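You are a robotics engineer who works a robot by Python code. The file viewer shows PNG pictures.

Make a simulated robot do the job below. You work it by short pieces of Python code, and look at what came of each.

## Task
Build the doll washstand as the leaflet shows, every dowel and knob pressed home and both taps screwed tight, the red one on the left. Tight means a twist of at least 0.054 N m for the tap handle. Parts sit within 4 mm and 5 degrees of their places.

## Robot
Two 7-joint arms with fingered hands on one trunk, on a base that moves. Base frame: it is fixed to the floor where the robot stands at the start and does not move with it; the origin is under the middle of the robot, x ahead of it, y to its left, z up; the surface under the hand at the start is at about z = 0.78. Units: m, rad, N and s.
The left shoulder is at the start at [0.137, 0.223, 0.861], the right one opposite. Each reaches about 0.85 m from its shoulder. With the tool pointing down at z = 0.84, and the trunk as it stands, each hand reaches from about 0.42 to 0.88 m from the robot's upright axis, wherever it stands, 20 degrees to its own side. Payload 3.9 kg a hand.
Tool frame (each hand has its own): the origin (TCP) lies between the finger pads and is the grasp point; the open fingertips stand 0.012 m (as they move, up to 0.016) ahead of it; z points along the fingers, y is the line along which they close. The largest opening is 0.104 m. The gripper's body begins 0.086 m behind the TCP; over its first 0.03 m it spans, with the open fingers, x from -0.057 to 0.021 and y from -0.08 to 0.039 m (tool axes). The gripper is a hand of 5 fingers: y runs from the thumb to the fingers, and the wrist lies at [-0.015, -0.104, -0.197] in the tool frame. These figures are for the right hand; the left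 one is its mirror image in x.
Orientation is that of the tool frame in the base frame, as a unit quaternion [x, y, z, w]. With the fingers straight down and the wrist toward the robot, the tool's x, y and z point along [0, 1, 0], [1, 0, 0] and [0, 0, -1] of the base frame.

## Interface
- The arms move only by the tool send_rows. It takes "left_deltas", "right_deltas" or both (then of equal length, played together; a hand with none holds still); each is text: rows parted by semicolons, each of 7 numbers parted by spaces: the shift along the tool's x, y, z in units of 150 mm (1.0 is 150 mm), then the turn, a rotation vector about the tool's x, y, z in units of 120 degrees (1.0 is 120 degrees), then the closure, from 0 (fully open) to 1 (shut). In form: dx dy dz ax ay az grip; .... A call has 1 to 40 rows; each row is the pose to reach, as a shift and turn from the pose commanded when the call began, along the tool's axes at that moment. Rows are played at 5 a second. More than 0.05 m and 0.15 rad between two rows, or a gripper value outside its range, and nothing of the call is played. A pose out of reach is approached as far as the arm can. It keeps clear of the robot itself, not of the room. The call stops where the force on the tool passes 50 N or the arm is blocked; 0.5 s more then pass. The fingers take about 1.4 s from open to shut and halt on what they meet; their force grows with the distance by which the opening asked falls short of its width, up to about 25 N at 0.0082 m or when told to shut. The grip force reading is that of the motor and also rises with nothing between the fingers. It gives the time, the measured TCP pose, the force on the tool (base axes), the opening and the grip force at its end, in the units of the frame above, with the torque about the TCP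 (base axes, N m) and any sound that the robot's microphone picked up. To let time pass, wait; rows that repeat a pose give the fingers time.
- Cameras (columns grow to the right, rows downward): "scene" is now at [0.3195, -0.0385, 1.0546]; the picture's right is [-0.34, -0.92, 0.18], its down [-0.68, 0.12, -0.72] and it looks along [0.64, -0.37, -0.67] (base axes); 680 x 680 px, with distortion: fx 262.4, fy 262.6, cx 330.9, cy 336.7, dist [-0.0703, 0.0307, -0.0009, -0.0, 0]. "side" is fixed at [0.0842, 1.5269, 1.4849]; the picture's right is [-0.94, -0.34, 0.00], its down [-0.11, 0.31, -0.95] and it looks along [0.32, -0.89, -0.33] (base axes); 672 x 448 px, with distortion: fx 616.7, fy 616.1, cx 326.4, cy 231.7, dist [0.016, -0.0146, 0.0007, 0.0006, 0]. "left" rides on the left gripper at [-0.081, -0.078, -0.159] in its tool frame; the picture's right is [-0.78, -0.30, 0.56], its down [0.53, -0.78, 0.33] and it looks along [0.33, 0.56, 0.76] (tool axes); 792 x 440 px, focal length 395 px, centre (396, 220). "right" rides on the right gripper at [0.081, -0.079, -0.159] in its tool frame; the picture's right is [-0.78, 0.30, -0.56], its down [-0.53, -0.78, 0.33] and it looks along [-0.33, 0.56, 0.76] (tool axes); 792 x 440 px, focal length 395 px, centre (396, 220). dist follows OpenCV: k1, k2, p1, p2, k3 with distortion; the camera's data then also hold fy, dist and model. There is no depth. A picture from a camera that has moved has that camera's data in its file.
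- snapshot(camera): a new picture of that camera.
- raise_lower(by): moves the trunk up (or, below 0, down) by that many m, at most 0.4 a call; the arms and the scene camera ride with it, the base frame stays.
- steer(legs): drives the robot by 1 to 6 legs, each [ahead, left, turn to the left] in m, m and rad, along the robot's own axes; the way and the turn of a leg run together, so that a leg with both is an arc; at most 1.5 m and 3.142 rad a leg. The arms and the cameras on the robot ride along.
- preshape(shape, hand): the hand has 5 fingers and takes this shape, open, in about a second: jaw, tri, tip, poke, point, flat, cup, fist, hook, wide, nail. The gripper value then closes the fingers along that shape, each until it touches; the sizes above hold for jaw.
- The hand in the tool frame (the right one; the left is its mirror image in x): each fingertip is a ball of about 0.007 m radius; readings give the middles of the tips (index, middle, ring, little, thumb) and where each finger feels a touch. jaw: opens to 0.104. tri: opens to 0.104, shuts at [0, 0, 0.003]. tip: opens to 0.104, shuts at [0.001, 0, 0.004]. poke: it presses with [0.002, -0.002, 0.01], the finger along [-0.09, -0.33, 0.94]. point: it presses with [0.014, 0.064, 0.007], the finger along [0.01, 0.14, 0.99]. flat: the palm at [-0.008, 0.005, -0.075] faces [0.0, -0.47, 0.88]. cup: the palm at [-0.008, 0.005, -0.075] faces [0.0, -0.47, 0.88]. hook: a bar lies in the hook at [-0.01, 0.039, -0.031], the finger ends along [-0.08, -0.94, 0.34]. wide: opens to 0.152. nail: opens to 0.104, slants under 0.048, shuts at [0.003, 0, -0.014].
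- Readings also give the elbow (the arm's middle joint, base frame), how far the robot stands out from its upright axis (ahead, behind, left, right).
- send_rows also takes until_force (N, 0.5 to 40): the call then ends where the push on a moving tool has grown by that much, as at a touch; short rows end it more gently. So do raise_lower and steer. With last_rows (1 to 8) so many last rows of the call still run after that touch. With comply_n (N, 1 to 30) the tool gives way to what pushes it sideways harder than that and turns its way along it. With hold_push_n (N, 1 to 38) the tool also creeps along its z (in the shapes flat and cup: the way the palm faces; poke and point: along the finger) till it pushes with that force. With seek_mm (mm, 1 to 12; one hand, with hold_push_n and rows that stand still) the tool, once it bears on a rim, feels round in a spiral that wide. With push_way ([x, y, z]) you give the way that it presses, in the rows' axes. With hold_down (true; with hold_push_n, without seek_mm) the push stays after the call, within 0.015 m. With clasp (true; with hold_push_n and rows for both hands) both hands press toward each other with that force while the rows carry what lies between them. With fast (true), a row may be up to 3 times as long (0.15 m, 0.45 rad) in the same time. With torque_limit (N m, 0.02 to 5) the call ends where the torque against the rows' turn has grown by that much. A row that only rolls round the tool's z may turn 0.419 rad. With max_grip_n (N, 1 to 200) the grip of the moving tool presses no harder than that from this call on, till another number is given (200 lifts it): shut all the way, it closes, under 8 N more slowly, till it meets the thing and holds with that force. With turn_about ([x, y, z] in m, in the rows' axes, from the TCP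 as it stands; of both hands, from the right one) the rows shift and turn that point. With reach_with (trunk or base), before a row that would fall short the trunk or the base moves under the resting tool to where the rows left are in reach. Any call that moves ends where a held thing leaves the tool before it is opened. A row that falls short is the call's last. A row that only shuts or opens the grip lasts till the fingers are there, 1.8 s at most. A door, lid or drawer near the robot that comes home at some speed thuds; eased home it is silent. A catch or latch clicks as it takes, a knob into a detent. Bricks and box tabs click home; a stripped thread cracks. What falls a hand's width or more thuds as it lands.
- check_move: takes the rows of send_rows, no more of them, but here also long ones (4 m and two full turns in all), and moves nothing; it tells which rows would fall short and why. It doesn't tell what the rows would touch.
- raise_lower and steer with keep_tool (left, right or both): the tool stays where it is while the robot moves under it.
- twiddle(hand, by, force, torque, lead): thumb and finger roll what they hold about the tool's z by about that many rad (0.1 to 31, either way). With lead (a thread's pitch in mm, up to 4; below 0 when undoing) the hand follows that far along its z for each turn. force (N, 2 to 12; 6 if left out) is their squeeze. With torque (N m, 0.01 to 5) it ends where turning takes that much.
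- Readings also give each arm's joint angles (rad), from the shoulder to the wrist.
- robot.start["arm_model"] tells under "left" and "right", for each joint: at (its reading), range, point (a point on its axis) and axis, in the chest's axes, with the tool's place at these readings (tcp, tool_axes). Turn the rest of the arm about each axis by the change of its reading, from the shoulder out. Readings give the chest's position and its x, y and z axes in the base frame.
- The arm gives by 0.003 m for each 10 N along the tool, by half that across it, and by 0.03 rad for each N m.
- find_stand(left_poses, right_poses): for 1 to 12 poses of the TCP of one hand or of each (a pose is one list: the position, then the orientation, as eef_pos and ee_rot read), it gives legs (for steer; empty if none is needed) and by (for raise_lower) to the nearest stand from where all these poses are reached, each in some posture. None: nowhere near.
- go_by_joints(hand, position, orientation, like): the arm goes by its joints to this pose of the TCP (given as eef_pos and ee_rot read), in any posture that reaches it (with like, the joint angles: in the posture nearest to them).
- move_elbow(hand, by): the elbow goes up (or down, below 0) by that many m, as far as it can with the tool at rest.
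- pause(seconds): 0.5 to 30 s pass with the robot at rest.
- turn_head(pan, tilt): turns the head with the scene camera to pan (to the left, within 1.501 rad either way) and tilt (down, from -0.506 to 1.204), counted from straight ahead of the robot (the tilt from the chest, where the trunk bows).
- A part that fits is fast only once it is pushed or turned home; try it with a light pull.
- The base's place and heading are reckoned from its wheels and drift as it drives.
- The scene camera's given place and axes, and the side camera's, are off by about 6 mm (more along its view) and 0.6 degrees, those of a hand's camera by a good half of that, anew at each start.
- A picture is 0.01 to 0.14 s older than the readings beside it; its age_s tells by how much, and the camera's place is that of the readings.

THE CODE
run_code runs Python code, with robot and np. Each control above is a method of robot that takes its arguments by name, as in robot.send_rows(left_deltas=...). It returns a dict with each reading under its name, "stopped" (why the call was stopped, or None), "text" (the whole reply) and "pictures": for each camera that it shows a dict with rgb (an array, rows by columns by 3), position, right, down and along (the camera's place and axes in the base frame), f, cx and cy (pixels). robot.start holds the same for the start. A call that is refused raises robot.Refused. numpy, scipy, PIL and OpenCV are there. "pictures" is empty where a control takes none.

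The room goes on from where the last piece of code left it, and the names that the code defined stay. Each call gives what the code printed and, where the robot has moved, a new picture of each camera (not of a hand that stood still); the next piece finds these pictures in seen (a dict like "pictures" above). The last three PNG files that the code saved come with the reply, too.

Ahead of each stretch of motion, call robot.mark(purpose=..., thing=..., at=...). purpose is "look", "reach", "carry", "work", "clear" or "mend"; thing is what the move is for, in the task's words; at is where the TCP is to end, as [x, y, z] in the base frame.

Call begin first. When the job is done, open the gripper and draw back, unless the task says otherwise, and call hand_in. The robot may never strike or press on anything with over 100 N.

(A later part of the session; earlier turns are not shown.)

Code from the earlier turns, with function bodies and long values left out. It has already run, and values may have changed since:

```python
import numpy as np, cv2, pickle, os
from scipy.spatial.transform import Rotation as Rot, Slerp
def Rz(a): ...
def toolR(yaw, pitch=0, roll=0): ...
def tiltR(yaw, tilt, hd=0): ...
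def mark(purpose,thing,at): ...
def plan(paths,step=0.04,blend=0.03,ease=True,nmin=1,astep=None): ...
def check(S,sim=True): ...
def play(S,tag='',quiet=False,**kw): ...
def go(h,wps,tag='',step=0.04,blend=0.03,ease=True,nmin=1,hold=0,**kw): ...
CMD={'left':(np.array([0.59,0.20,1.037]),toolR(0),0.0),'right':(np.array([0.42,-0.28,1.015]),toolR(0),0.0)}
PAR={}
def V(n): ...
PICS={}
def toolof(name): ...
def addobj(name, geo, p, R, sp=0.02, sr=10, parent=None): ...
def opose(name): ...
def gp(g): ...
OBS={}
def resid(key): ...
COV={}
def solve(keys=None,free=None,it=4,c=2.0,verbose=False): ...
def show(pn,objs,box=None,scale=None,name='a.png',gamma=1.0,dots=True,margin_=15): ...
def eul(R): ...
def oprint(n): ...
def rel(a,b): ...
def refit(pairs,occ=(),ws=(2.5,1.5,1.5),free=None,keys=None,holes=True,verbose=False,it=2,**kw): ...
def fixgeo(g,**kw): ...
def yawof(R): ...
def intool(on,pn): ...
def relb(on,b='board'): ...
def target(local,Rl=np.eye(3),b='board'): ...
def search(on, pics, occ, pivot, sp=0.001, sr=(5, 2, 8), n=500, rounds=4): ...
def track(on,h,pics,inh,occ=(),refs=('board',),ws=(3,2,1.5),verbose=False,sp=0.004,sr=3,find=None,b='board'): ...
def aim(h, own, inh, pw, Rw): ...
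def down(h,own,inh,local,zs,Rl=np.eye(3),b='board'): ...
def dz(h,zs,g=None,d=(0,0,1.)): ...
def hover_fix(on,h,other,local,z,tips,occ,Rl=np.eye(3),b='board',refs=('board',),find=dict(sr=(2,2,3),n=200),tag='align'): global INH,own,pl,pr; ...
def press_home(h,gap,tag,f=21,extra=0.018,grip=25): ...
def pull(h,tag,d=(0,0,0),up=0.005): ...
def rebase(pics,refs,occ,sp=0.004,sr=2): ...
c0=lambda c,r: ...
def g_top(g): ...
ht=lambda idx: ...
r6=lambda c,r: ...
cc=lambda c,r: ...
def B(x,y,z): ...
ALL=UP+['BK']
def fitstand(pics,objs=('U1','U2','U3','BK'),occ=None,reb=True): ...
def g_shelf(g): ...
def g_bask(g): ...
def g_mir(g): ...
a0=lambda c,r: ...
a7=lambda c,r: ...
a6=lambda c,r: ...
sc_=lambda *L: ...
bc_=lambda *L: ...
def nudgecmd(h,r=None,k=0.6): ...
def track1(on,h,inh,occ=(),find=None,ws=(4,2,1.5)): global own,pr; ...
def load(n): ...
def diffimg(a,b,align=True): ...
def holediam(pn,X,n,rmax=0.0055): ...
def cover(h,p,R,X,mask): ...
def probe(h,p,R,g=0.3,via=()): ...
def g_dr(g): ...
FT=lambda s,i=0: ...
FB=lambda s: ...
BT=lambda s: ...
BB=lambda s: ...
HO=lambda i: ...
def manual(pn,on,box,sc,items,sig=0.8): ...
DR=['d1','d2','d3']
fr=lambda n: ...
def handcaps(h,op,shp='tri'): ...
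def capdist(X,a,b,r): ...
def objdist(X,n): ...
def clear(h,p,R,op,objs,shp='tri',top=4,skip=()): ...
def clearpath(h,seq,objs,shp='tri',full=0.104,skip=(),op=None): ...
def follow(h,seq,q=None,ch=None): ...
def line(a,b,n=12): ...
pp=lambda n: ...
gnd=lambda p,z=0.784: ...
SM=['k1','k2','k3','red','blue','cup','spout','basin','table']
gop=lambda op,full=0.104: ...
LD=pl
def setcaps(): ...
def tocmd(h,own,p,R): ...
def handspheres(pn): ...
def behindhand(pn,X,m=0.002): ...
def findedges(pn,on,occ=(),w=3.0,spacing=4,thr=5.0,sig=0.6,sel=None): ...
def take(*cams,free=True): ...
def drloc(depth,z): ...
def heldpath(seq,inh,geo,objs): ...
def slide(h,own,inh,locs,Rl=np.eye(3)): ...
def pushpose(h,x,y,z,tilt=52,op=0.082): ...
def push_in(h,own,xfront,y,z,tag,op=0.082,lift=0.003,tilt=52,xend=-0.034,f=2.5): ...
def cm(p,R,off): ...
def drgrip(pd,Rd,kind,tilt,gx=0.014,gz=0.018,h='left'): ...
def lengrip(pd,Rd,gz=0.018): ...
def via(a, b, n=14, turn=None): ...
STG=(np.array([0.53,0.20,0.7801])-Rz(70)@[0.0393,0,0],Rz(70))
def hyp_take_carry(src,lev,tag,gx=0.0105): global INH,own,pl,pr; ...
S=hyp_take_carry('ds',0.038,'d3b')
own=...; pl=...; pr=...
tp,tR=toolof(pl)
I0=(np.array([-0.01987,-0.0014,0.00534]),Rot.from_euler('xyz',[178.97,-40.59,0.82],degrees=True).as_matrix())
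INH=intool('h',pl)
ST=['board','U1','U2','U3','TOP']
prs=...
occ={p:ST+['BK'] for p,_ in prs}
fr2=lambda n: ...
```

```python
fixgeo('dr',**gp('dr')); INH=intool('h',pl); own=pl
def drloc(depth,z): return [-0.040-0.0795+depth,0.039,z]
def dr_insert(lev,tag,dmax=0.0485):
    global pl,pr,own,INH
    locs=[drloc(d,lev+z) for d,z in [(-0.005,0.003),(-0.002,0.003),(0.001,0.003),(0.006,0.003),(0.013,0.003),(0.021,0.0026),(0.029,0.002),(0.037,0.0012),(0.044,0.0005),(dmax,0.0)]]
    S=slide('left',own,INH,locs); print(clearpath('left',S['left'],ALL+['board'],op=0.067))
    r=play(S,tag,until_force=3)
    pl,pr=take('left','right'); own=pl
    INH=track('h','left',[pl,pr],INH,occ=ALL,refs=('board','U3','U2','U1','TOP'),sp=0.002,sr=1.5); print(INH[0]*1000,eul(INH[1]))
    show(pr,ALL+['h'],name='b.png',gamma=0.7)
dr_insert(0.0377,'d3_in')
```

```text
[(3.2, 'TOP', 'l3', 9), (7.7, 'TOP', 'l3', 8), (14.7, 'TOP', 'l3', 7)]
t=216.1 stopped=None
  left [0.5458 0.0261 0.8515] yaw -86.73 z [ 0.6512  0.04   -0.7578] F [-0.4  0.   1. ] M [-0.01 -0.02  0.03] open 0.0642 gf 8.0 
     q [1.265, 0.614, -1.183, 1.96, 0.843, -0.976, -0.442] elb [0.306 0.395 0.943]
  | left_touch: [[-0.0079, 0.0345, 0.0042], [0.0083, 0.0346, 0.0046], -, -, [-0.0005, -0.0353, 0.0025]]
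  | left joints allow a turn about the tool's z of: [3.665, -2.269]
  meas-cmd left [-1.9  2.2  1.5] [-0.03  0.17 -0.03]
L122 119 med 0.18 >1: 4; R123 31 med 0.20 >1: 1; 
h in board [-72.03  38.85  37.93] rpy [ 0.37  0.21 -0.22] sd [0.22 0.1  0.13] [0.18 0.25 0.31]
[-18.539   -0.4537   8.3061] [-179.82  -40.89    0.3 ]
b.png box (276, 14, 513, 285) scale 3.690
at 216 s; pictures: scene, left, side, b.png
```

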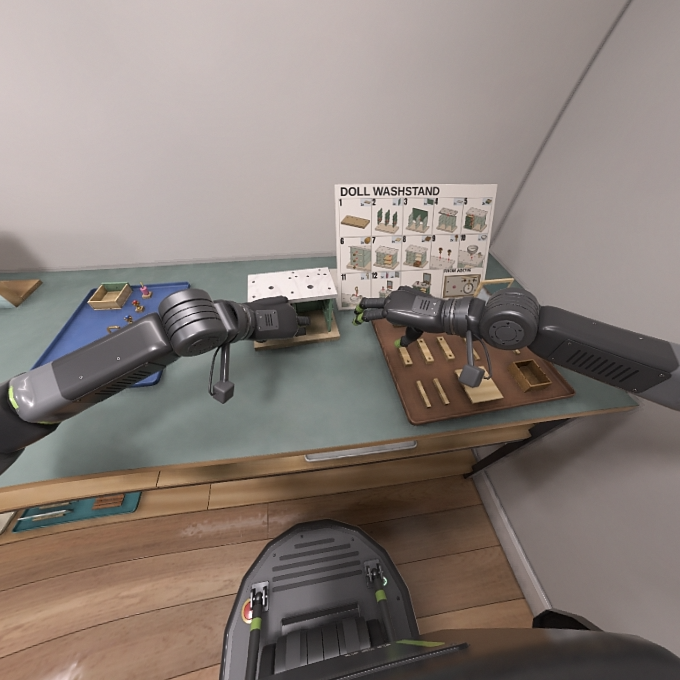

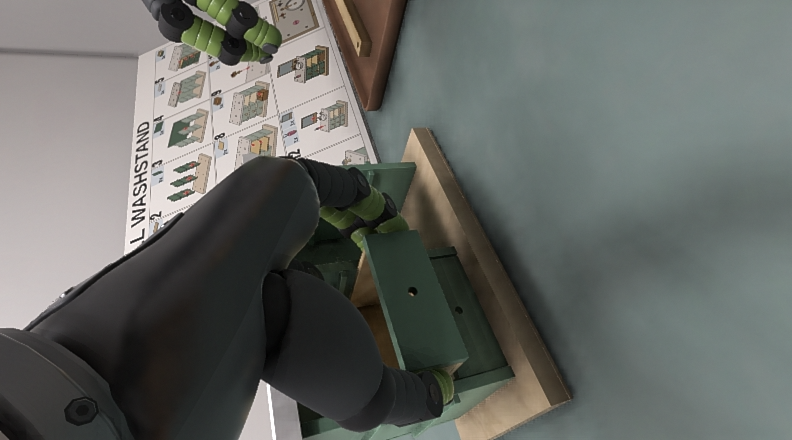

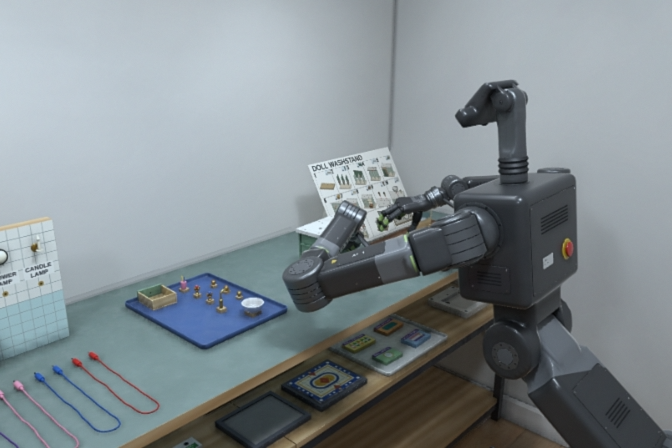

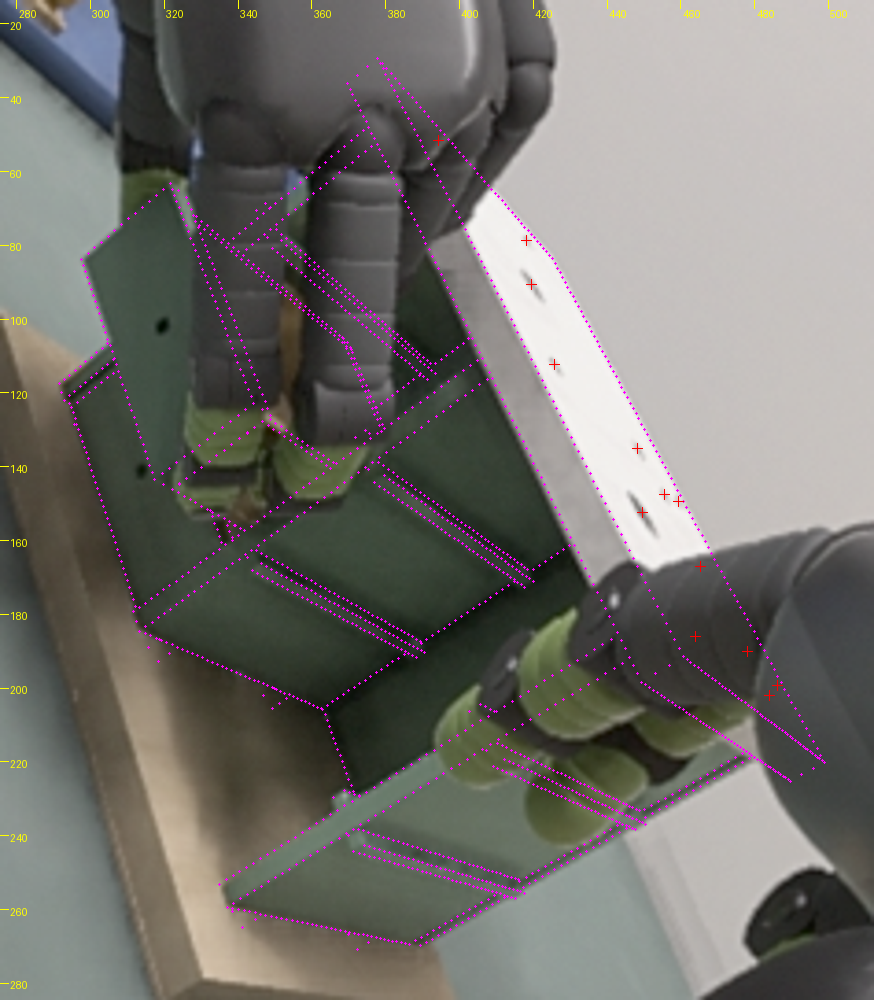

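```python
def dr_push(lev,name,tag):
    global pl,pr
    xf=rel('h','board')[0][0]
    off=(CMD['left'][0]-toolof(own)[0],toolof(own)[1].T@CMD['left'][1])
    p0,R0,g0=CMD['left']; pb,RB=opose('board'); g=gop(0.081)
    A=cm(*pushpose('left',xf-0.008,0.039,lev+0.018),off); Bp=cm(*pushpose('left',-0.0345,0.039,lev+0.018),off)
    back=p0+RB@[-0.036,0,0.0]
    CMD['left']=(p0,R0,g)
    S=plan({'left':[(back,R0,g),(A[0],A[1],g)]},step=0.022,blend=0.008)
    print(clearpath('left',S['left'],ALL+['board','h','table'],op=0.082)); print(clearpath('left',line(A,Bp),ALL+['board','table'],op=0.082))
    mark('clear','drawer',back)
    r=play({'left':[(p0,R0,g)]},tag+'_open',quiet=True); print(r['left_opening'],r.get('left_touch'))
    mark('work','drawer',Bp[0])
    r=play(S,tag+'_back',quiet=True)
    r=play({'left':[(p,R,g) for p,R,_ in line(A,Bp,9)]},tag+'_push',until_force=2.5)
    pl,pr=take('left','right')
    refit([(p,o) for p in (pl,pr) for o in ('board','U1','U2','U3','TOP')],occ=ALL,ws=(4,2,1.5),free=['pic:'+pl,'pic:'+pr])
    for k in [k for k in OBS if k[1]=='h']: del OBS[k]
    addobj(name,'dr',[-0.0385,0.039,lev],np.eye(3),[0.003,0.001,0.0005],[0.2,0.2,0.7],parent='board'); ALL.append(name)
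    refit([(p,name) for p in (pl,pr)],occ=ALL,ws=(3,2,1.5),free=['obj:'+name]); relb(name)
    show(pr,ALL,name='b.png',gamma=0.7)
dr_push(0.0377,'D2','d3')
```

```text
[(3.7, 'h', 'm1', 5), (4.0, 'h', 'm1', 4), (4.6, 'h', 'thumb', 0)]
[(1.7, 'TOP', 'l3', 11), (5.5, 'TOP', 'l3', 10), (9.3, 'TOP', 'l3', 9)]
0.0797 None
t=221.8 stopped=stopped in row 9 (left hand): the force on the tool changed by as much as was asked; the commanded pose now lies on the row's line, as far along as the tool got
  left [0.5527 0.0735 0.8444] yaw -86.67 z [ 0.7874  0.0496 -0.6144] F [-0.6  0.1  0.1] M [-0.    0.01 -0.03] open 0.0797 gf 0.1 
     q [1.166, 0.778, -1.182, 2.058, 0.642, -0.813, -0.475] elb [0.265 0.438 0.937]
  | left_touch: [-, [0.0121, 0.0495, 0.011], -, -, -]
  | left joints allow a turn about the tool's z of: [4.014, -1.745]
  | stopped in row 9 (left hand): the force on the tool changed by as much as was asked; the commanded pose now lies on the row's line, as far along as the tool got
  meas-cmd left [0. 0. 0.] [0. 0. 0.]
D2 in board [-38.13  39.29  38.83] rpy [-0.12 -0.07  0.31] sd [0.39 0.29 0.15] [0.17 0.14 0.6 ]
b.png box (276, 14, 514, 285) scale 3.690
at 222 s; pictures: scene, left, side, b.png
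```

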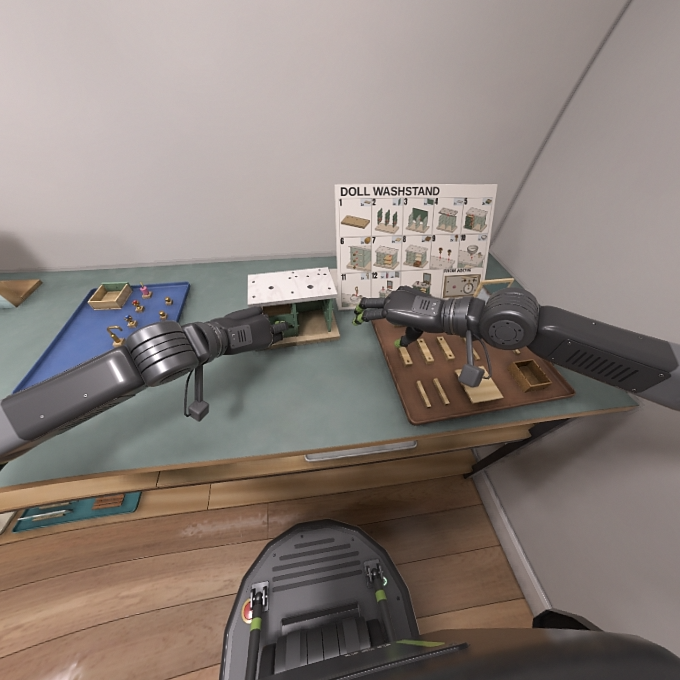

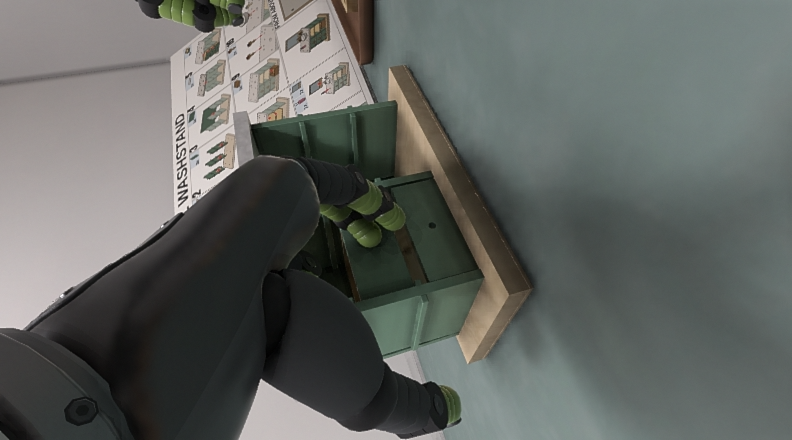

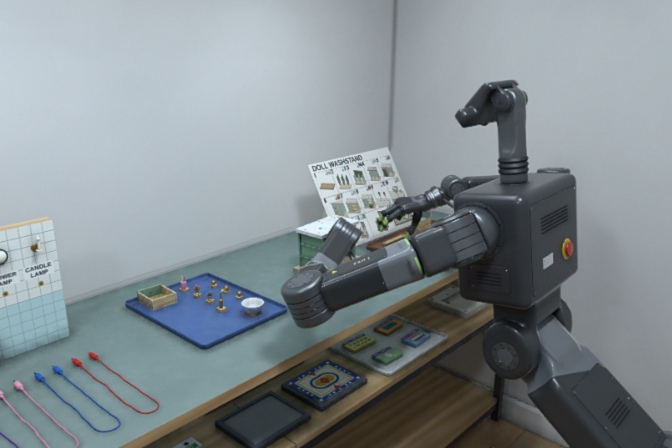

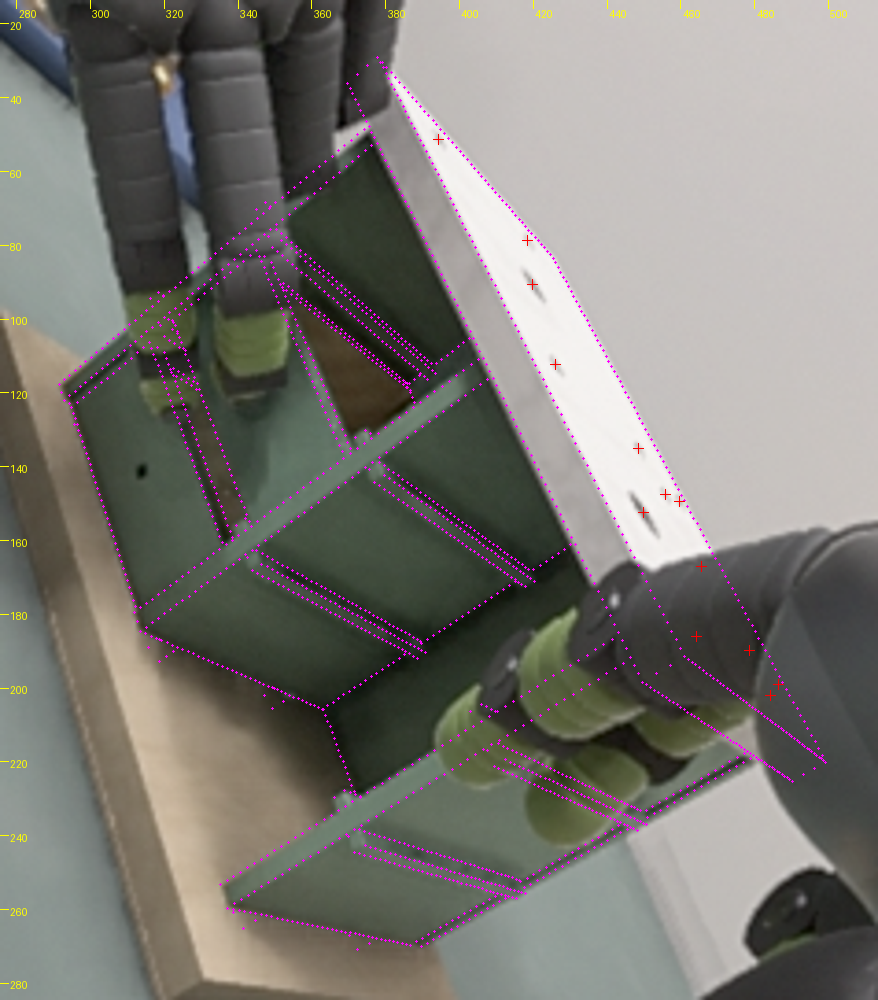

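```python
oprint('d1'); pd,Rd=opose('d1'); Rg=Rd@toolR(180,14); pg=pd+Rd@[0.078,0,0.0205]+Rg[:,1]*0.001-Rg[:,2]*0.0
p0,R0,g0=CMD['left']; g=gop(0.028)
print(pg,clear('left',pg,Rg,0.028,['d1']+SM))
mark('reach','drawer',pg)
S=plan({'left':[(p0+[-0.03,0.015,0.015],None,None),(np.array([0.575,0.22,0.90]),tiltR(-50,30),0.4),(pg+[-0.02,-0.01,0.07],Rg,g),(pg+[0,0,0.028],Rg,g)]},step=0.04,blend=0.025)
print(clearpath('left',S['left'],['d1']+SM+ALL+['board']))
if check(S):
    r=play(S,'d1_hover'); pl=take('left'); own=pl
    refit([(pl,'d1')],occ=['d1'],ws=(6,3,1.5),free=['pic:'+pl]); print(V('pic:'+pl)*1000, intool('d1',pl)[0]*1000)
    show(pl,['d1'],name='a.png',gamma=0.8)
```

```text
d1 [820.2 481.9 782.7] rpy [  0.01   0.02 175.21] sd [0.91 0.92 0.36] [0.05 0.05 0.17]
[0.7434 0.4883 0.8035] [(3.1, 'table', 'thumb'), (9.4, 'd1', 'thumb'), (70.2, 'cup', 'i2'), (79.6, 'red', 'i1')]
[(8.8, 'U3', 'm1', 2), (9.5, 'TOP', 'm2', 3), (11.6, 'D2', 'm1', 0)]
left 18 rows; sim err 0.0002 margin 0.35 elbow zmin 0.94 q end [ 1.44  0.66 -0.84  0.45  1.4  -0.79 -0.55] elb [0.31 0.41 1.  ]
every row is in reach
t=226.0 stopped=None
  left [0.7444 0.4889 0.8309] yaw -5.07 z [ 0.2428 -0.0234 -0.9698] F [ 0.8  0.9 -0.5] M [-0.01 -0.06 -0.01] open 0.0293 gf 0.1 
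     q [1.422, 0.674, -0.808, 0.485, 1.377, -0.799, -0.545] elb [0.309 0.416 0.997]
  | left joints allow a turn about the tool's z of: [0.0, 0.0]
  meas-cmd left [ 1.   0.6 -0.6] [-0.1  -0.09 -0.3 ]
[-0.5079  0.3947  3.0329  0.91    4.7625 -2.3931] [-0.2459 62.2287 68.206 ]
a.png box (347, 172, 528, 381) scale 4.785
at 226 s; pictures: scene, left, side, a.png
```

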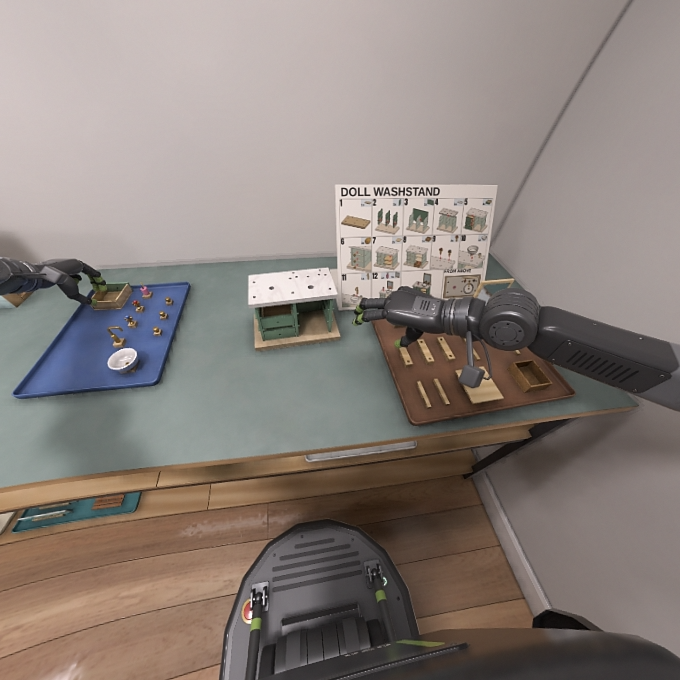

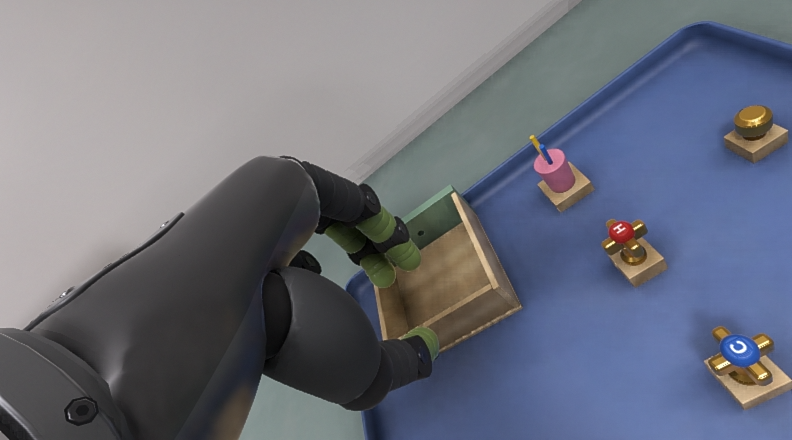

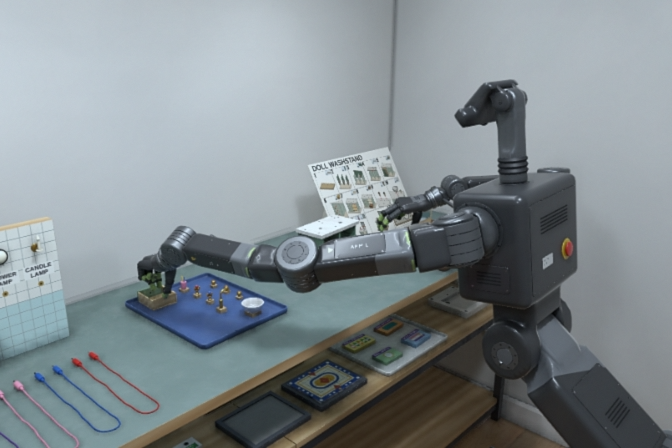

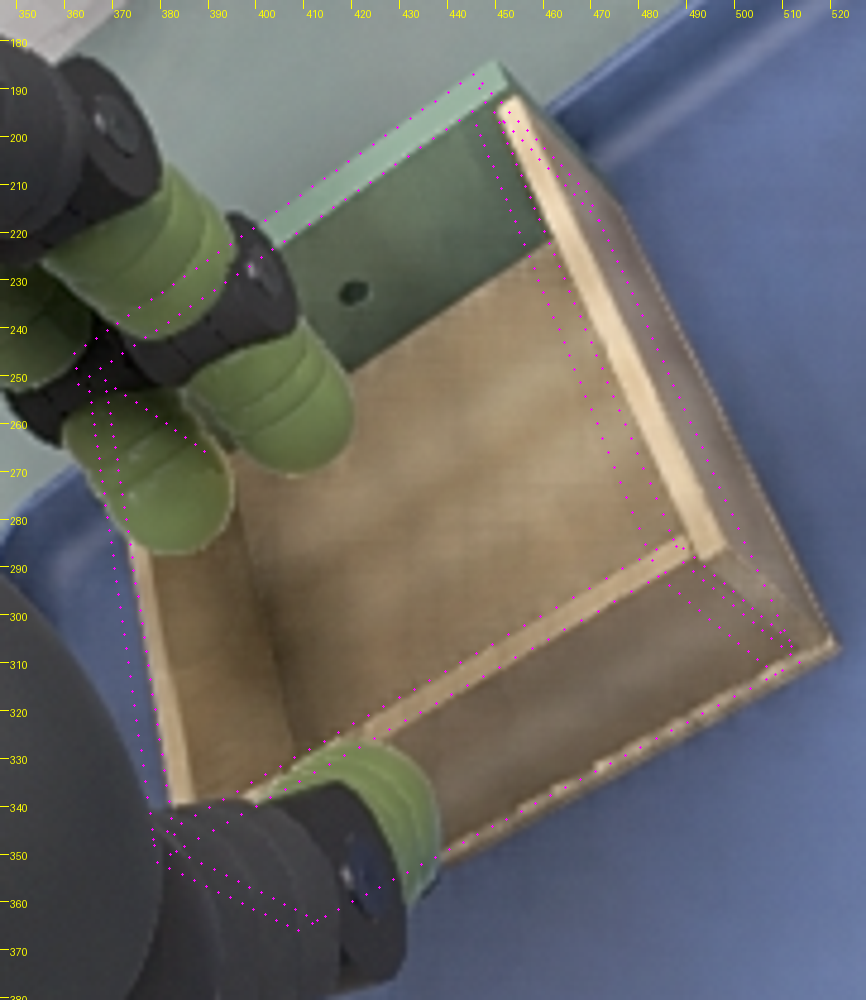

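```python
V('pic:'+pl)[:]=0
p_,R_=opose('d1')
for k in [k for k in OBS if k[1]=='h']: del OBS[k]
addobj('d1b','dr',[p_[0],p_[1],0.7835],Rz(yawof(R_)),[0.005,0.005,0.0008],[0.05,0.05,2])
manual(pl,'d1b',(347,172),4.785,[(FT(1),(497,60)),(BT(1),(727,548)),(BB(1),(842,648)),(HO(1),(354,293))],sig=0.6)
solve([(pl,'d1b','p')],free=['obj:d1b']); refit([(pl,'d1b')],occ=['d1b'],ws=(2.5,1.5),free=['obj:d1b','pic:'+pl]); oprint('d1b'); print(V('pic:'+pl)*1000)
pd,Rd=opose('d1b'); Rg=Rd@toolR(180,14); pg=pd+Rd@[0.078,0,0.0205]+Rg[:,1]*0.001
pc_,Rc_=tocmd('left',pl,pg,Rg)
r=go('left',[(pc_,Rc_,None)],'d1_down',step=0.012,quiet=True); print(r['stopped'],r['left_contact_force'],r.get('left_touch'))
r=play({'left':[(pc_,Rc_,1.0)]},'d1_grip',max_grip_n=7); print(r['left_fingertips'])
r=play(dz('left',[0.006,0.016,0.028]),'d1_lift')
pl=take('left'); own=pl; tp,tR=toolof(pl); inh=(Rg.T@(pd-pg),Rg.T@Rd)
addobj('h','dr',tp+tR@inh[0],tR@inh[1],0.005,10)
search('h',[pl],['h'],tp,sp=0.001,sr=(3,8,3),n=400)
refit([(pl,'h')],occ=['h'],ws=(4,2,1.5),free=['obj:h']); oprint('h'); INH=intool('h',pl); print(INH[0]*1000,eul(INH[1]))
show(pl,['h'],name='a.png',gamma=0.8)
```

```text
d1b [818.5 477.9 782.7] rpy [ -0.02  -0.02 176.26] sd [0.81 0.81 0.58] [0.05 0.05 0.15]
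[ 0.0426  0.1006  0.7885 -1.8991 -2.1517 -0.0118]
None [1.0, -0.8, -0.5] None
t=229.7 stopped=None
  left [0.7406 0.4827 0.8037] yaw -3.67 z [ 0.2397 -0.0153 -0.9707] F [0.6 0.4 0. ] M [ 0.    0.   -0.01] open 0.0001 gf 7.1 
     q [1.351, 0.682, -0.812, 0.546, 1.347, -0.747, -0.471] elb [0.305 0.416 0.977]
  | left_mean force: [-0.23, -0.16, 0.0]
  | left_touch: [[-0.0089, -0.0019, 0.0029], [0.0096, -0.0019, 0.0033], -, -, [0.0, -0.0054, 0.0048]]
  | right_mean force: [-0.11, -0.05, 0.13]
  | left joints allow a turn about the tool's z of: [0.0, 0.0]
  meas-cmd left [-0.1  0.2  0.7] [-0.21 -0.09 -0.15]
[[-0.0088, 0.0024, 0.0037], [0.0089, 0.0034, 0.0042], [0.0239, -0.0072, -0.0573], [0.0359, -0.0075, -0.0638], [0.0004, -0.011, 0.0033]]
t=230.8 stopped=None
  left [0.7412 0.4847 0.8307] yaw -3.67 z [ 0.2397 -0.0153 -0.9707] F [-0.6  0.2 -0.2] M [ 0.01  0.03 -0.02] open 0.0001 gf 6.9 
     q [1.386, 0.705, -0.819, 0.592, 1.314, -0.794, -0.415] elb [0.3   0.422 0.989]
  | left_touch: [[-0.008, -0.0018, 0.0032], [0.0089, -0.0014, 0.0029], -, -, [-0.0003, -0.0055, 0.0041]]
  | left joints allow a turn about the tool's z of: [0.0, -1.396]
  meas-cmd left [ 0.5  2.2 -0.3] [-0.21 -0.09 -0.15]
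h [814.2 481.  810.9] rpy [ -0.92  -1.79 177.71] sd [0.33 0.1  0.24] [0.13 0.13 0.07]
[ 1.7911 65.8954 36.5499] [178.77  15.63 -91.37]
a.png box (311, 146, 498, 370) scale 4.464
at 231 s; pictures: scene, left, side, a.png
```

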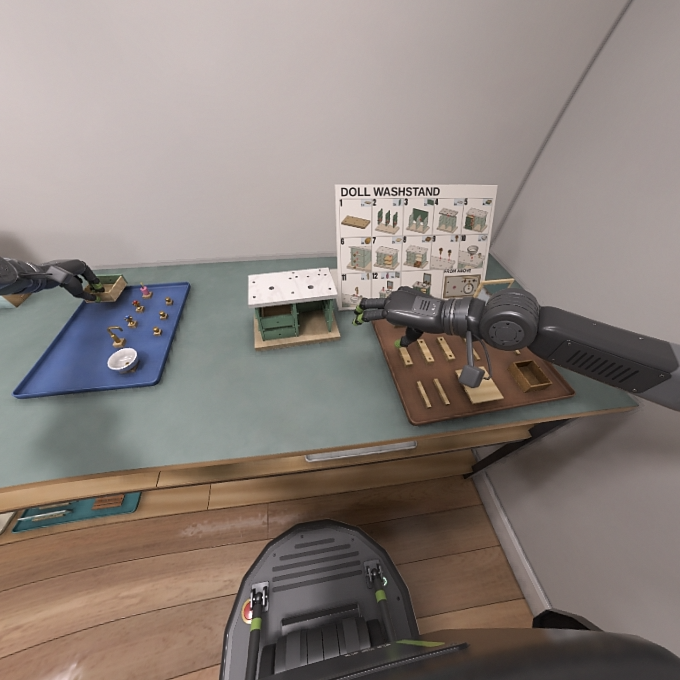

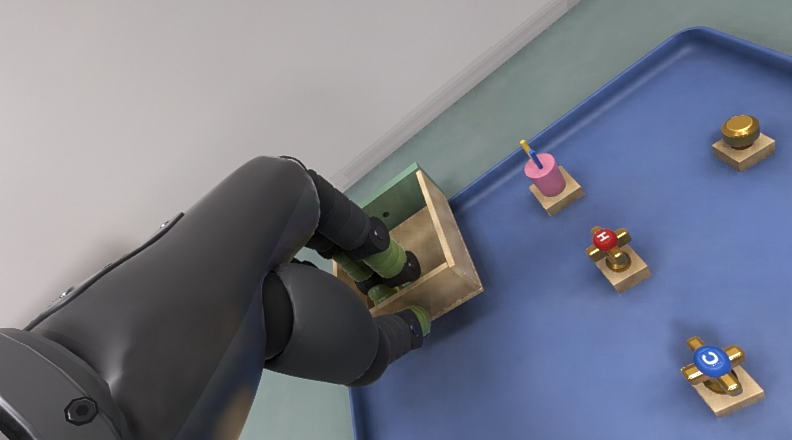

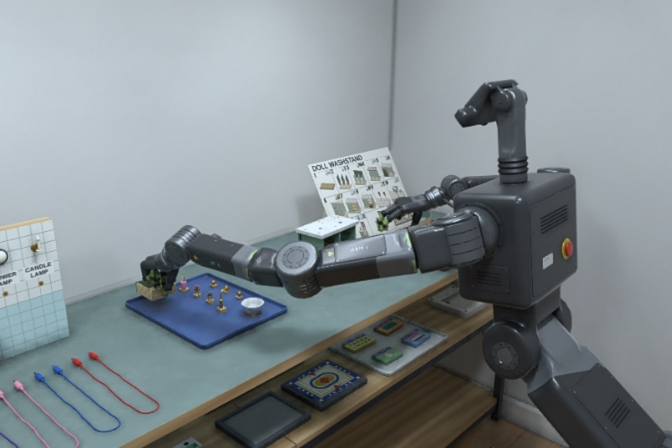

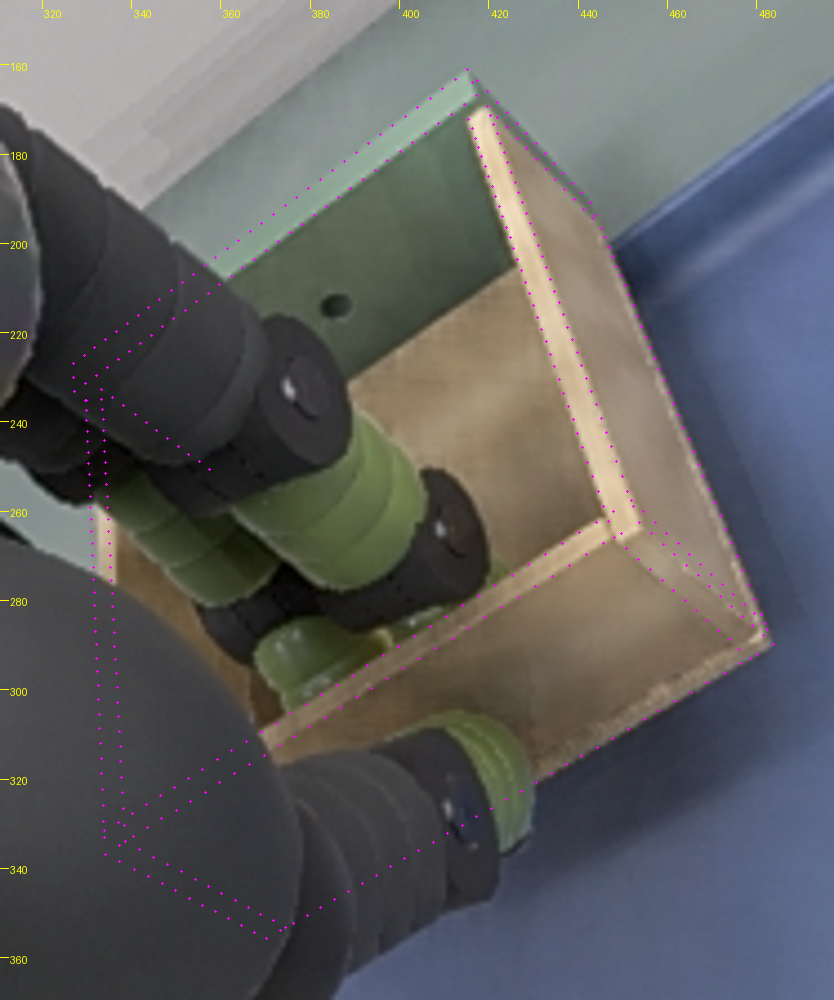

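```python
tp,tR=aim('left',own,INH,STG[0]+[0,0,0.012],STG[1]); p0,R0,g0=CMD['left']
mark('carry','drawer',tp-[0,0,0.012])
S=plan({'left':[(p0+[-0.035,-0.005,0.06],Rz(-8)@R0,None),(np.array([0.58,0.33,0.895]),Rz(40)@tR,None),(tp+[0,0.005,0.05],Rz(8)@tR,None),(tp,tR,None)]},step=0.032,blend=0.025)
print(clearpath('left',S['left'],SM+ALL+['board'],op=0.003),heldpath(S['left'],INH,'dr',SM[:-1]+ALL+['board']))
if check(S):
    r=play(S,'d1_carry')
    INH=track1('h','left',INH,find=dict(sp=0.001,sr=(4,4,2),n=250)); print(INH[0]*1000,eul(INH[1])); show(own,['h'],name='a.png',gamma=0.8)
```

```text
[(12.4, 'table', 'thumb', 19), (22.0, 'table', 'thumb', 18), (38.5, 'spout', 'thumb', 9)] [(33.0, 'spout', 7), (33.6, 'spout', 8), (34.6, 'spout', 9), (35.7, 'spout', 6)]
left 20 rows; sim err 0.0001 margin 0.17 elbow zmin 0.95 q end [ 1.27  0.58 -0.82  0.89  1.89 -1.84 -1.63] elb [0.31 0.39 0.95]
every row is in reach
t=235.8 stopped=None
  left [0.5429 0.2311 0.8103] yaw -110.92 z [-0.1081 -0.2517 -0.9617] F [-0.4 -0.1 -0.1] M [0.01 0.01 0.01] open 0.0001 gf 6.6 
     q [1.283, 0.602, -0.864, 0.902, 1.937, -1.817, -1.621] elb [0.308 0.396 0.954]
  | left_touch: [[-0.0081, -0.0022, 0.0032], [0.0088, -0.0016, 0.0031], -, -, [-0.0002, -0.0047, 0.0036]]
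  | left joints allow a turn about the tool's z of: [0.524, -4.712]
  meas-cmd left [1.9 0.5 0.3] [-0.28  0.05  0.14]
206 med 0.15 h [516.7 162.  792.8] rpy [-0.38 -0.07 70.02] sd [0.11 0.36 0.23] [0.13 0.13 0.07]
[ 1.6672 66.0552 36.6617] [178.56  15.8  -91.18]
a.png box (312, 145, 498, 370) scale 4.444
at 236 s; pictures: scene, left, side, a.png
```

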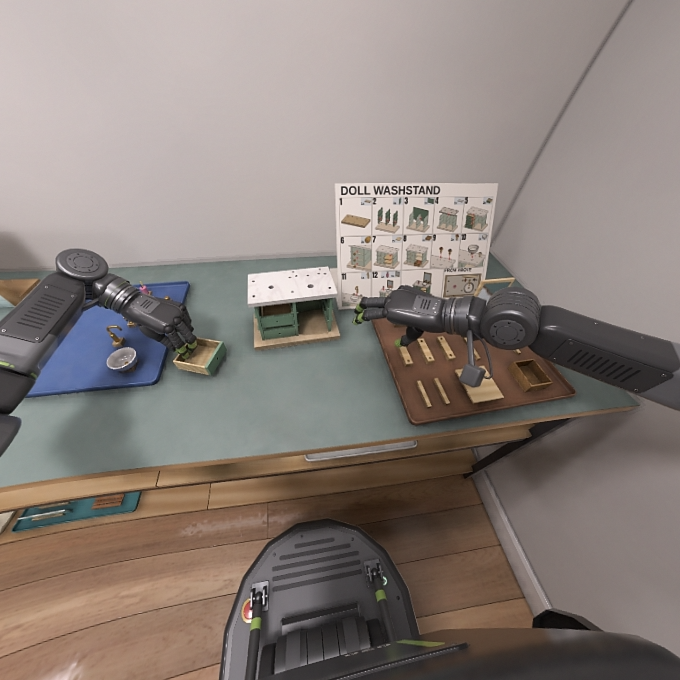

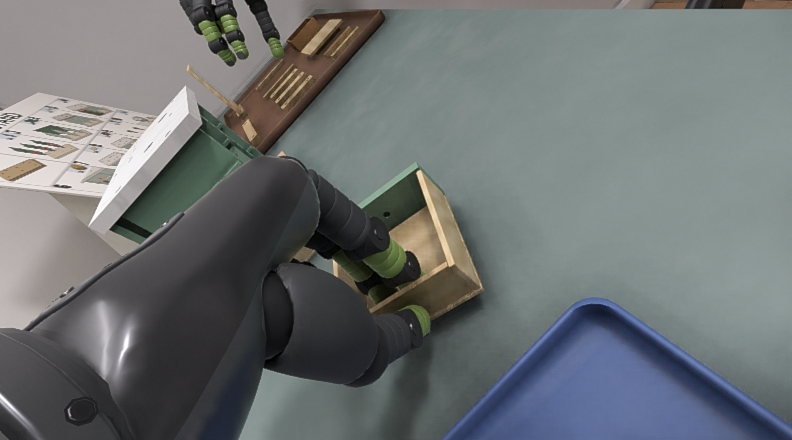

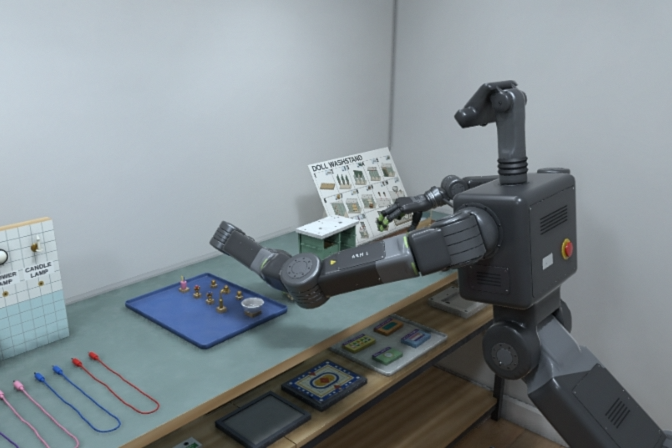

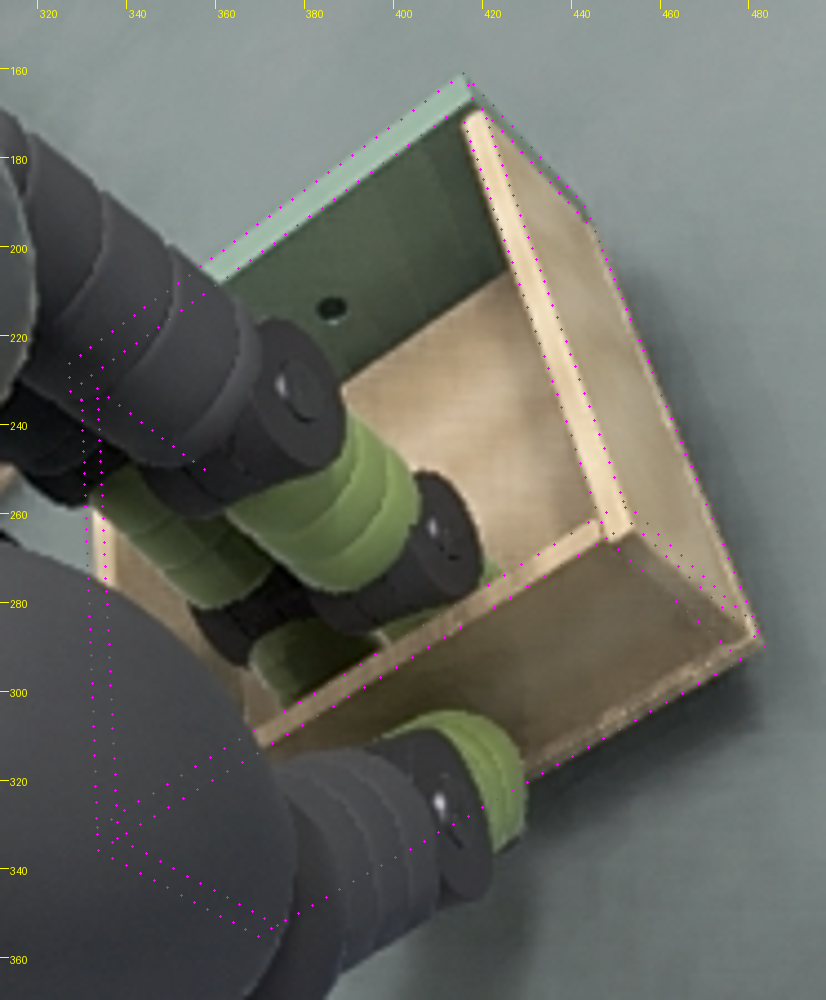

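```python
r=play(dz('left',[-0.004,-0.008,-0.011,-0.0135]),'d1_set',until_force=2)
INH=track1('h','left',INH)
p_,R_=opose('h')
for k in [k for k in OBS if k[1]=='ds']: del OBS[k]
addobj('ds','dr',[p_[0],p_[1],0.7803],Rz(yawof(R_)),[0.003,0.003,0.0004],[0.05,0.05,2])
pg,Rg=drgrip(*opose('ds'),'hyp',40,gx=0.0105,gz=0.0195); pg=pg+Rg[:,1]*0.001
p0,R0,g0=CMD['left']; g=gop(0.018)
mark('reach','drawer',pg)
r=play({'left':[(p0+[0,0,0.001],R0,g)]},'d1_open',quiet=True); print(r['left_opening'],r.get('left_touch'))
S=plan({'left':[(p0+[0,0,0.040],R0,g),(pg+[0,0,0.045],Rg,gop(0.085)),(pg+[0,0,0.022],Rg,None)]},step=0.04,blend=0.012)
print(clearpath('left',S['left'],['ds']+SM+ALL+['board']))
if check(S):
    r=play(S,'d1_hover2'); pl=take('left'); own=pl
    refit([(pl,'ds')],occ=['ds'],ws=(6,3,1.5),free=['obj:ds','pic:'+pl]); oprint('ds'); print(V('pic:'+pl)*1000,intool('ds',pl)[0]*1000)
    show(pl,['ds'],name='a.png',gamma=0.8)
```

```text
t=237.4 stopped=stopped in row 4 (left hand): the force on the tool changed by as much as was asked; the commanded pose now lies on the row's line, as far along as the tool got
  left [0.5435 0.2322 0.7988] yaw -110.91 z [-0.1082 -0.2479 -0.9627] F [ 0.2 -0.1  0.5] M [-0.01 -0.04 -0.03] open 0.0001 gf 7.3 
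     q [1.269, 0.593, -0.864, 0.883, 1.925, -1.81, -1.646] elb [0.312 0.393 0.948]
  | left_touch: [[-0.0074, -0.0008, 0.0026], [0.0086, -0.0014, 0.0025], -, -, [0.0004, -0.0057, 0.0035]]
  | left joints allow a turn about the tool's z of: [0.524, -4.712]
  | stopped in row 4 (left hand): the force on the tool changed by as much as was asked; the commanded pose now lies on the row's line, as far along as the tool got
  meas-cmd left [0. 0. 0.] [0. 0. 0.]
202 med 0.21 h [517.6 158.3 778.8] rpy [-0.38  1.04 69.41] sd [0.11 0.36 0.23] [0.13 0.13 0.08]
0.0011 [None, None, None, None, [0.0, -0.0052, 0.0048]]
[(6.6, 'ds', 'thumb', 0), (8.7, 'ds', 'i1', 15), (15.2, 'ds', 'i1', 14)]
left 16 rows; sim err 0.0001 margin 0.17 elbow zmin 0.92 q end [ 1.2   0.57 -1.23  2.05  0.25 -1.81  0.52] elb [0.3  0.38 0.92]
every row is in reach
t=242.0 stopped=None
  left [0.5205 0.167  0.8213] yaw -20.75 z [ 0.2325  0.6038 -0.7624] F [-0.  -0.2  1. ] M [-0.03 -0.01  0.02] open 0.0861 gf 0.1 
     q [1.157, 0.562, -1.19, 2.066, 0.216, -1.829, 0.49] elb [0.299 0.375 0.912]
  | left joints allow a turn about the tool's z of: [3.84, -1.745]
  meas-cmd left [-1.7 -0.8 -0.5] [ 0.21 -0.36 -0.15]
ds [516.1 158.2 780.3] rpy [ 0.   -0.04 69.29] sd [0.79 0.81 0.36] [0.05 0.05 0.18]
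[ 0.1046  0.0029 -0.0905 -4.2874  1.2518  0.014 ] [-34.1185  -1.3901  25.0285]
a.png box (364, 209, 529, 425) scale 4.630
at 242 s; pictures: scene, left, side, a.png
```

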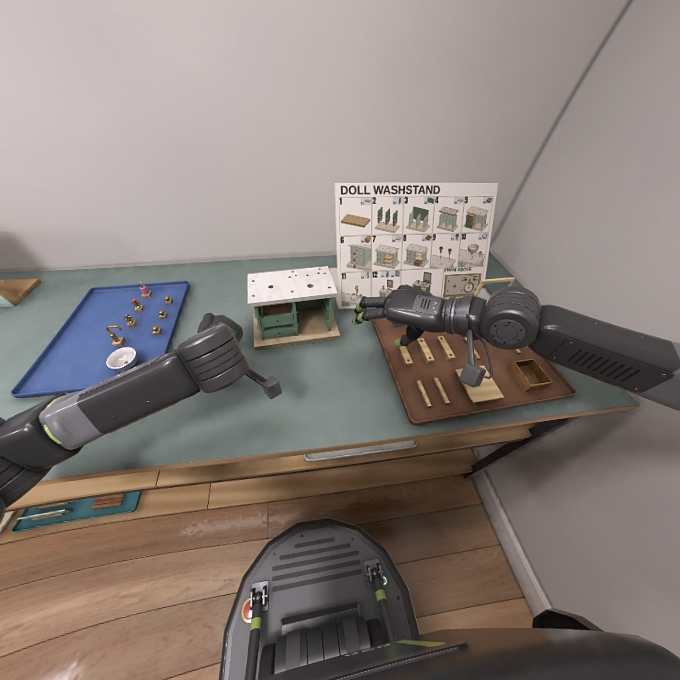

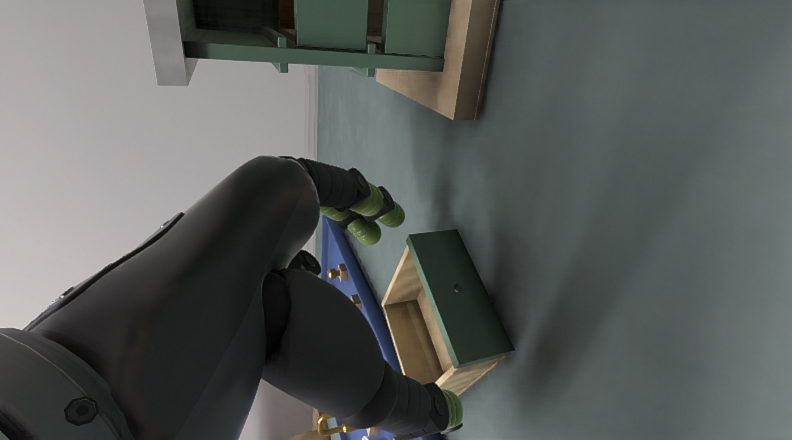

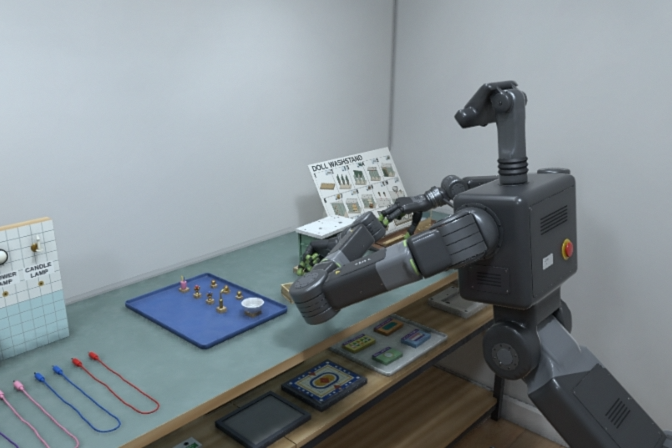

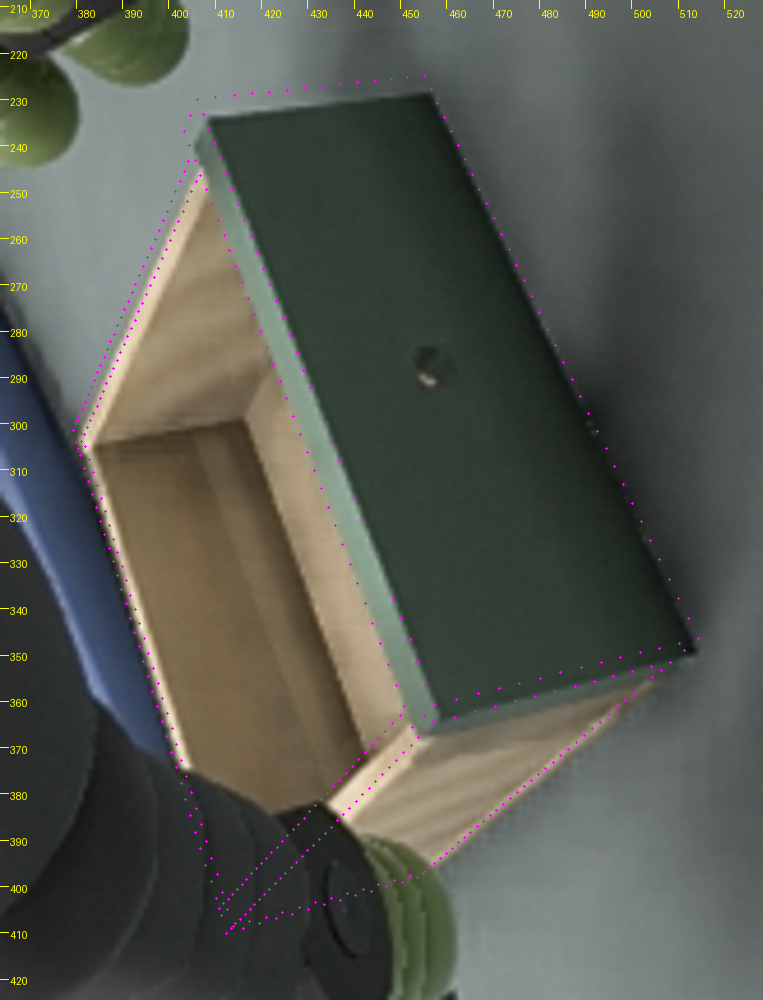

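```python
V('pic:'+pl)[:]=0; OBS.pop((pl,'ds','e'),None)
manual(pl,'ds',(364,209),4.63,[(FT(-1),(208,118)),(FB(-1),(432,92)),(FB(1),(698,652)),(FT(1),(440,722)),(BT(-1),(82,448)),(HO(0),(434,365))],sig=0.6)
solve([(pl,'ds','p')],free=['obj:ds','pic:'+pl]); refit([(pl,'ds')],occ=['ds'],ws=(2,1.5),free=['obj:ds','pic:'+pl],verbose=True); oprint('ds'); print(V('pic:'+pl)*1000)
S=hyp_take_carry('ds',0.0755,'d1b')
if check(S):
    r=play(S,'d1_carry2')
    pl,pr=take('left','right'); own=pl
    INH=track('h','left',[pl,pr],INH,occ=ALL,refs=('board','U3','U2','U1','TOP'),ws=(4,3,2,1.5),sp=0.002,sr=1.5); print(INH[0]*1000,eul(INH[1]))
    show(pl,ALL+['h'],box=(330,200,500,440),name='a.png',gamma=0.7); show(pr,ALL+['h'],box=(260,0,440,170),name='b.png',gamma=0.7)
```

```text
('L130', 'ds', 'p') 12 med 0.16 px, >1px: 1
('L130', 'ds', 'e') 202 med 0.13 px, >1px: 3
ds [516.7 161.4 780. ] rpy [-0.01  0.01 68.44] sd [0.78 0.79 0.36] [0.05 0.05 0.16]
[ 0.0633 -0.2214  1.3752  1.1675  0.8182  0.0695]
None [-0.1, -0.1, 0.4] None
0.0669 8.3 [[-0.0097, 0.0369, 0.0065], [0.0086, 0.0346, 0.0038], None, None, [-0.0005, -0.0349, 0.0031]]
h [516.  159.4 779.1] rpy [-0.88  0.21 67.95] sd [0.37 0.34 0.22] [0.39 0.17 0.56]
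[-20.8898  -1.4672   5.3578] [178.62 -39.93   0.85]
[(12.4, 'table', 'i1', 0), (27.6, 'table', 'i1', 1), (32.5, 'TOP', 'm3', 4)] [(4.7, 'TOP', 13), (10.1, 'TOP', 9), (10.8, 'TOP', 8), (10.8, 'TOP', 12)]
left 14 rows; sim err 0.0001 margin 0.20 elbow zmin 0.91 q end [ 1.31  0.62 -1.13  2.15  0.85 -1.17 -0.31] elb [0.31 0.4  0.96]
every row is in reach
t=248.2 stopped=None
  left [0.4882 0.0206 0.8898] yaw -86.52 z [ 0.6452  0.0533 -0.7621] F [ 0.7  0.4 -0.1] M [ 0.03  0.04 -0.01] open 0.067 gf 8.2 
     q [1.309, 0.625, -1.14, 2.173, 0.841, -1.171, -0.293] elb [0.308 0.4   0.957]
  | left_touch: [[-0.0098, 0.0354, 0.0041], [0.0092, 0.0349, 0.004], -, -, [0.0, -0.0349, 0.0034]]
  | left joints allow a turn about the tool's z of: [3.665, -2.443]
  meas-cmd left [-3.7 -0.3 -0.8] [ 0.11 -0.35 -0.29]
L132 124 med 0.19 >1: 9; R133 50 med 0.17 >1: 4; 
h in board [-131.97   39.17   78.61] rpy [-0.38  0.83 -1.09] sd [0.2  0.17 0.16] [0.17 0.16 0.18]
[-20.2534  -0.9021   6.5283] [177.41 -40.8    2.  ]
a.png box (330, 200, 500, 440) scale 4.167
b.png box (260, 0, 440, 170) scale 5.882
at 248 s; pictures: scene, left, side, a.png, b.png
```

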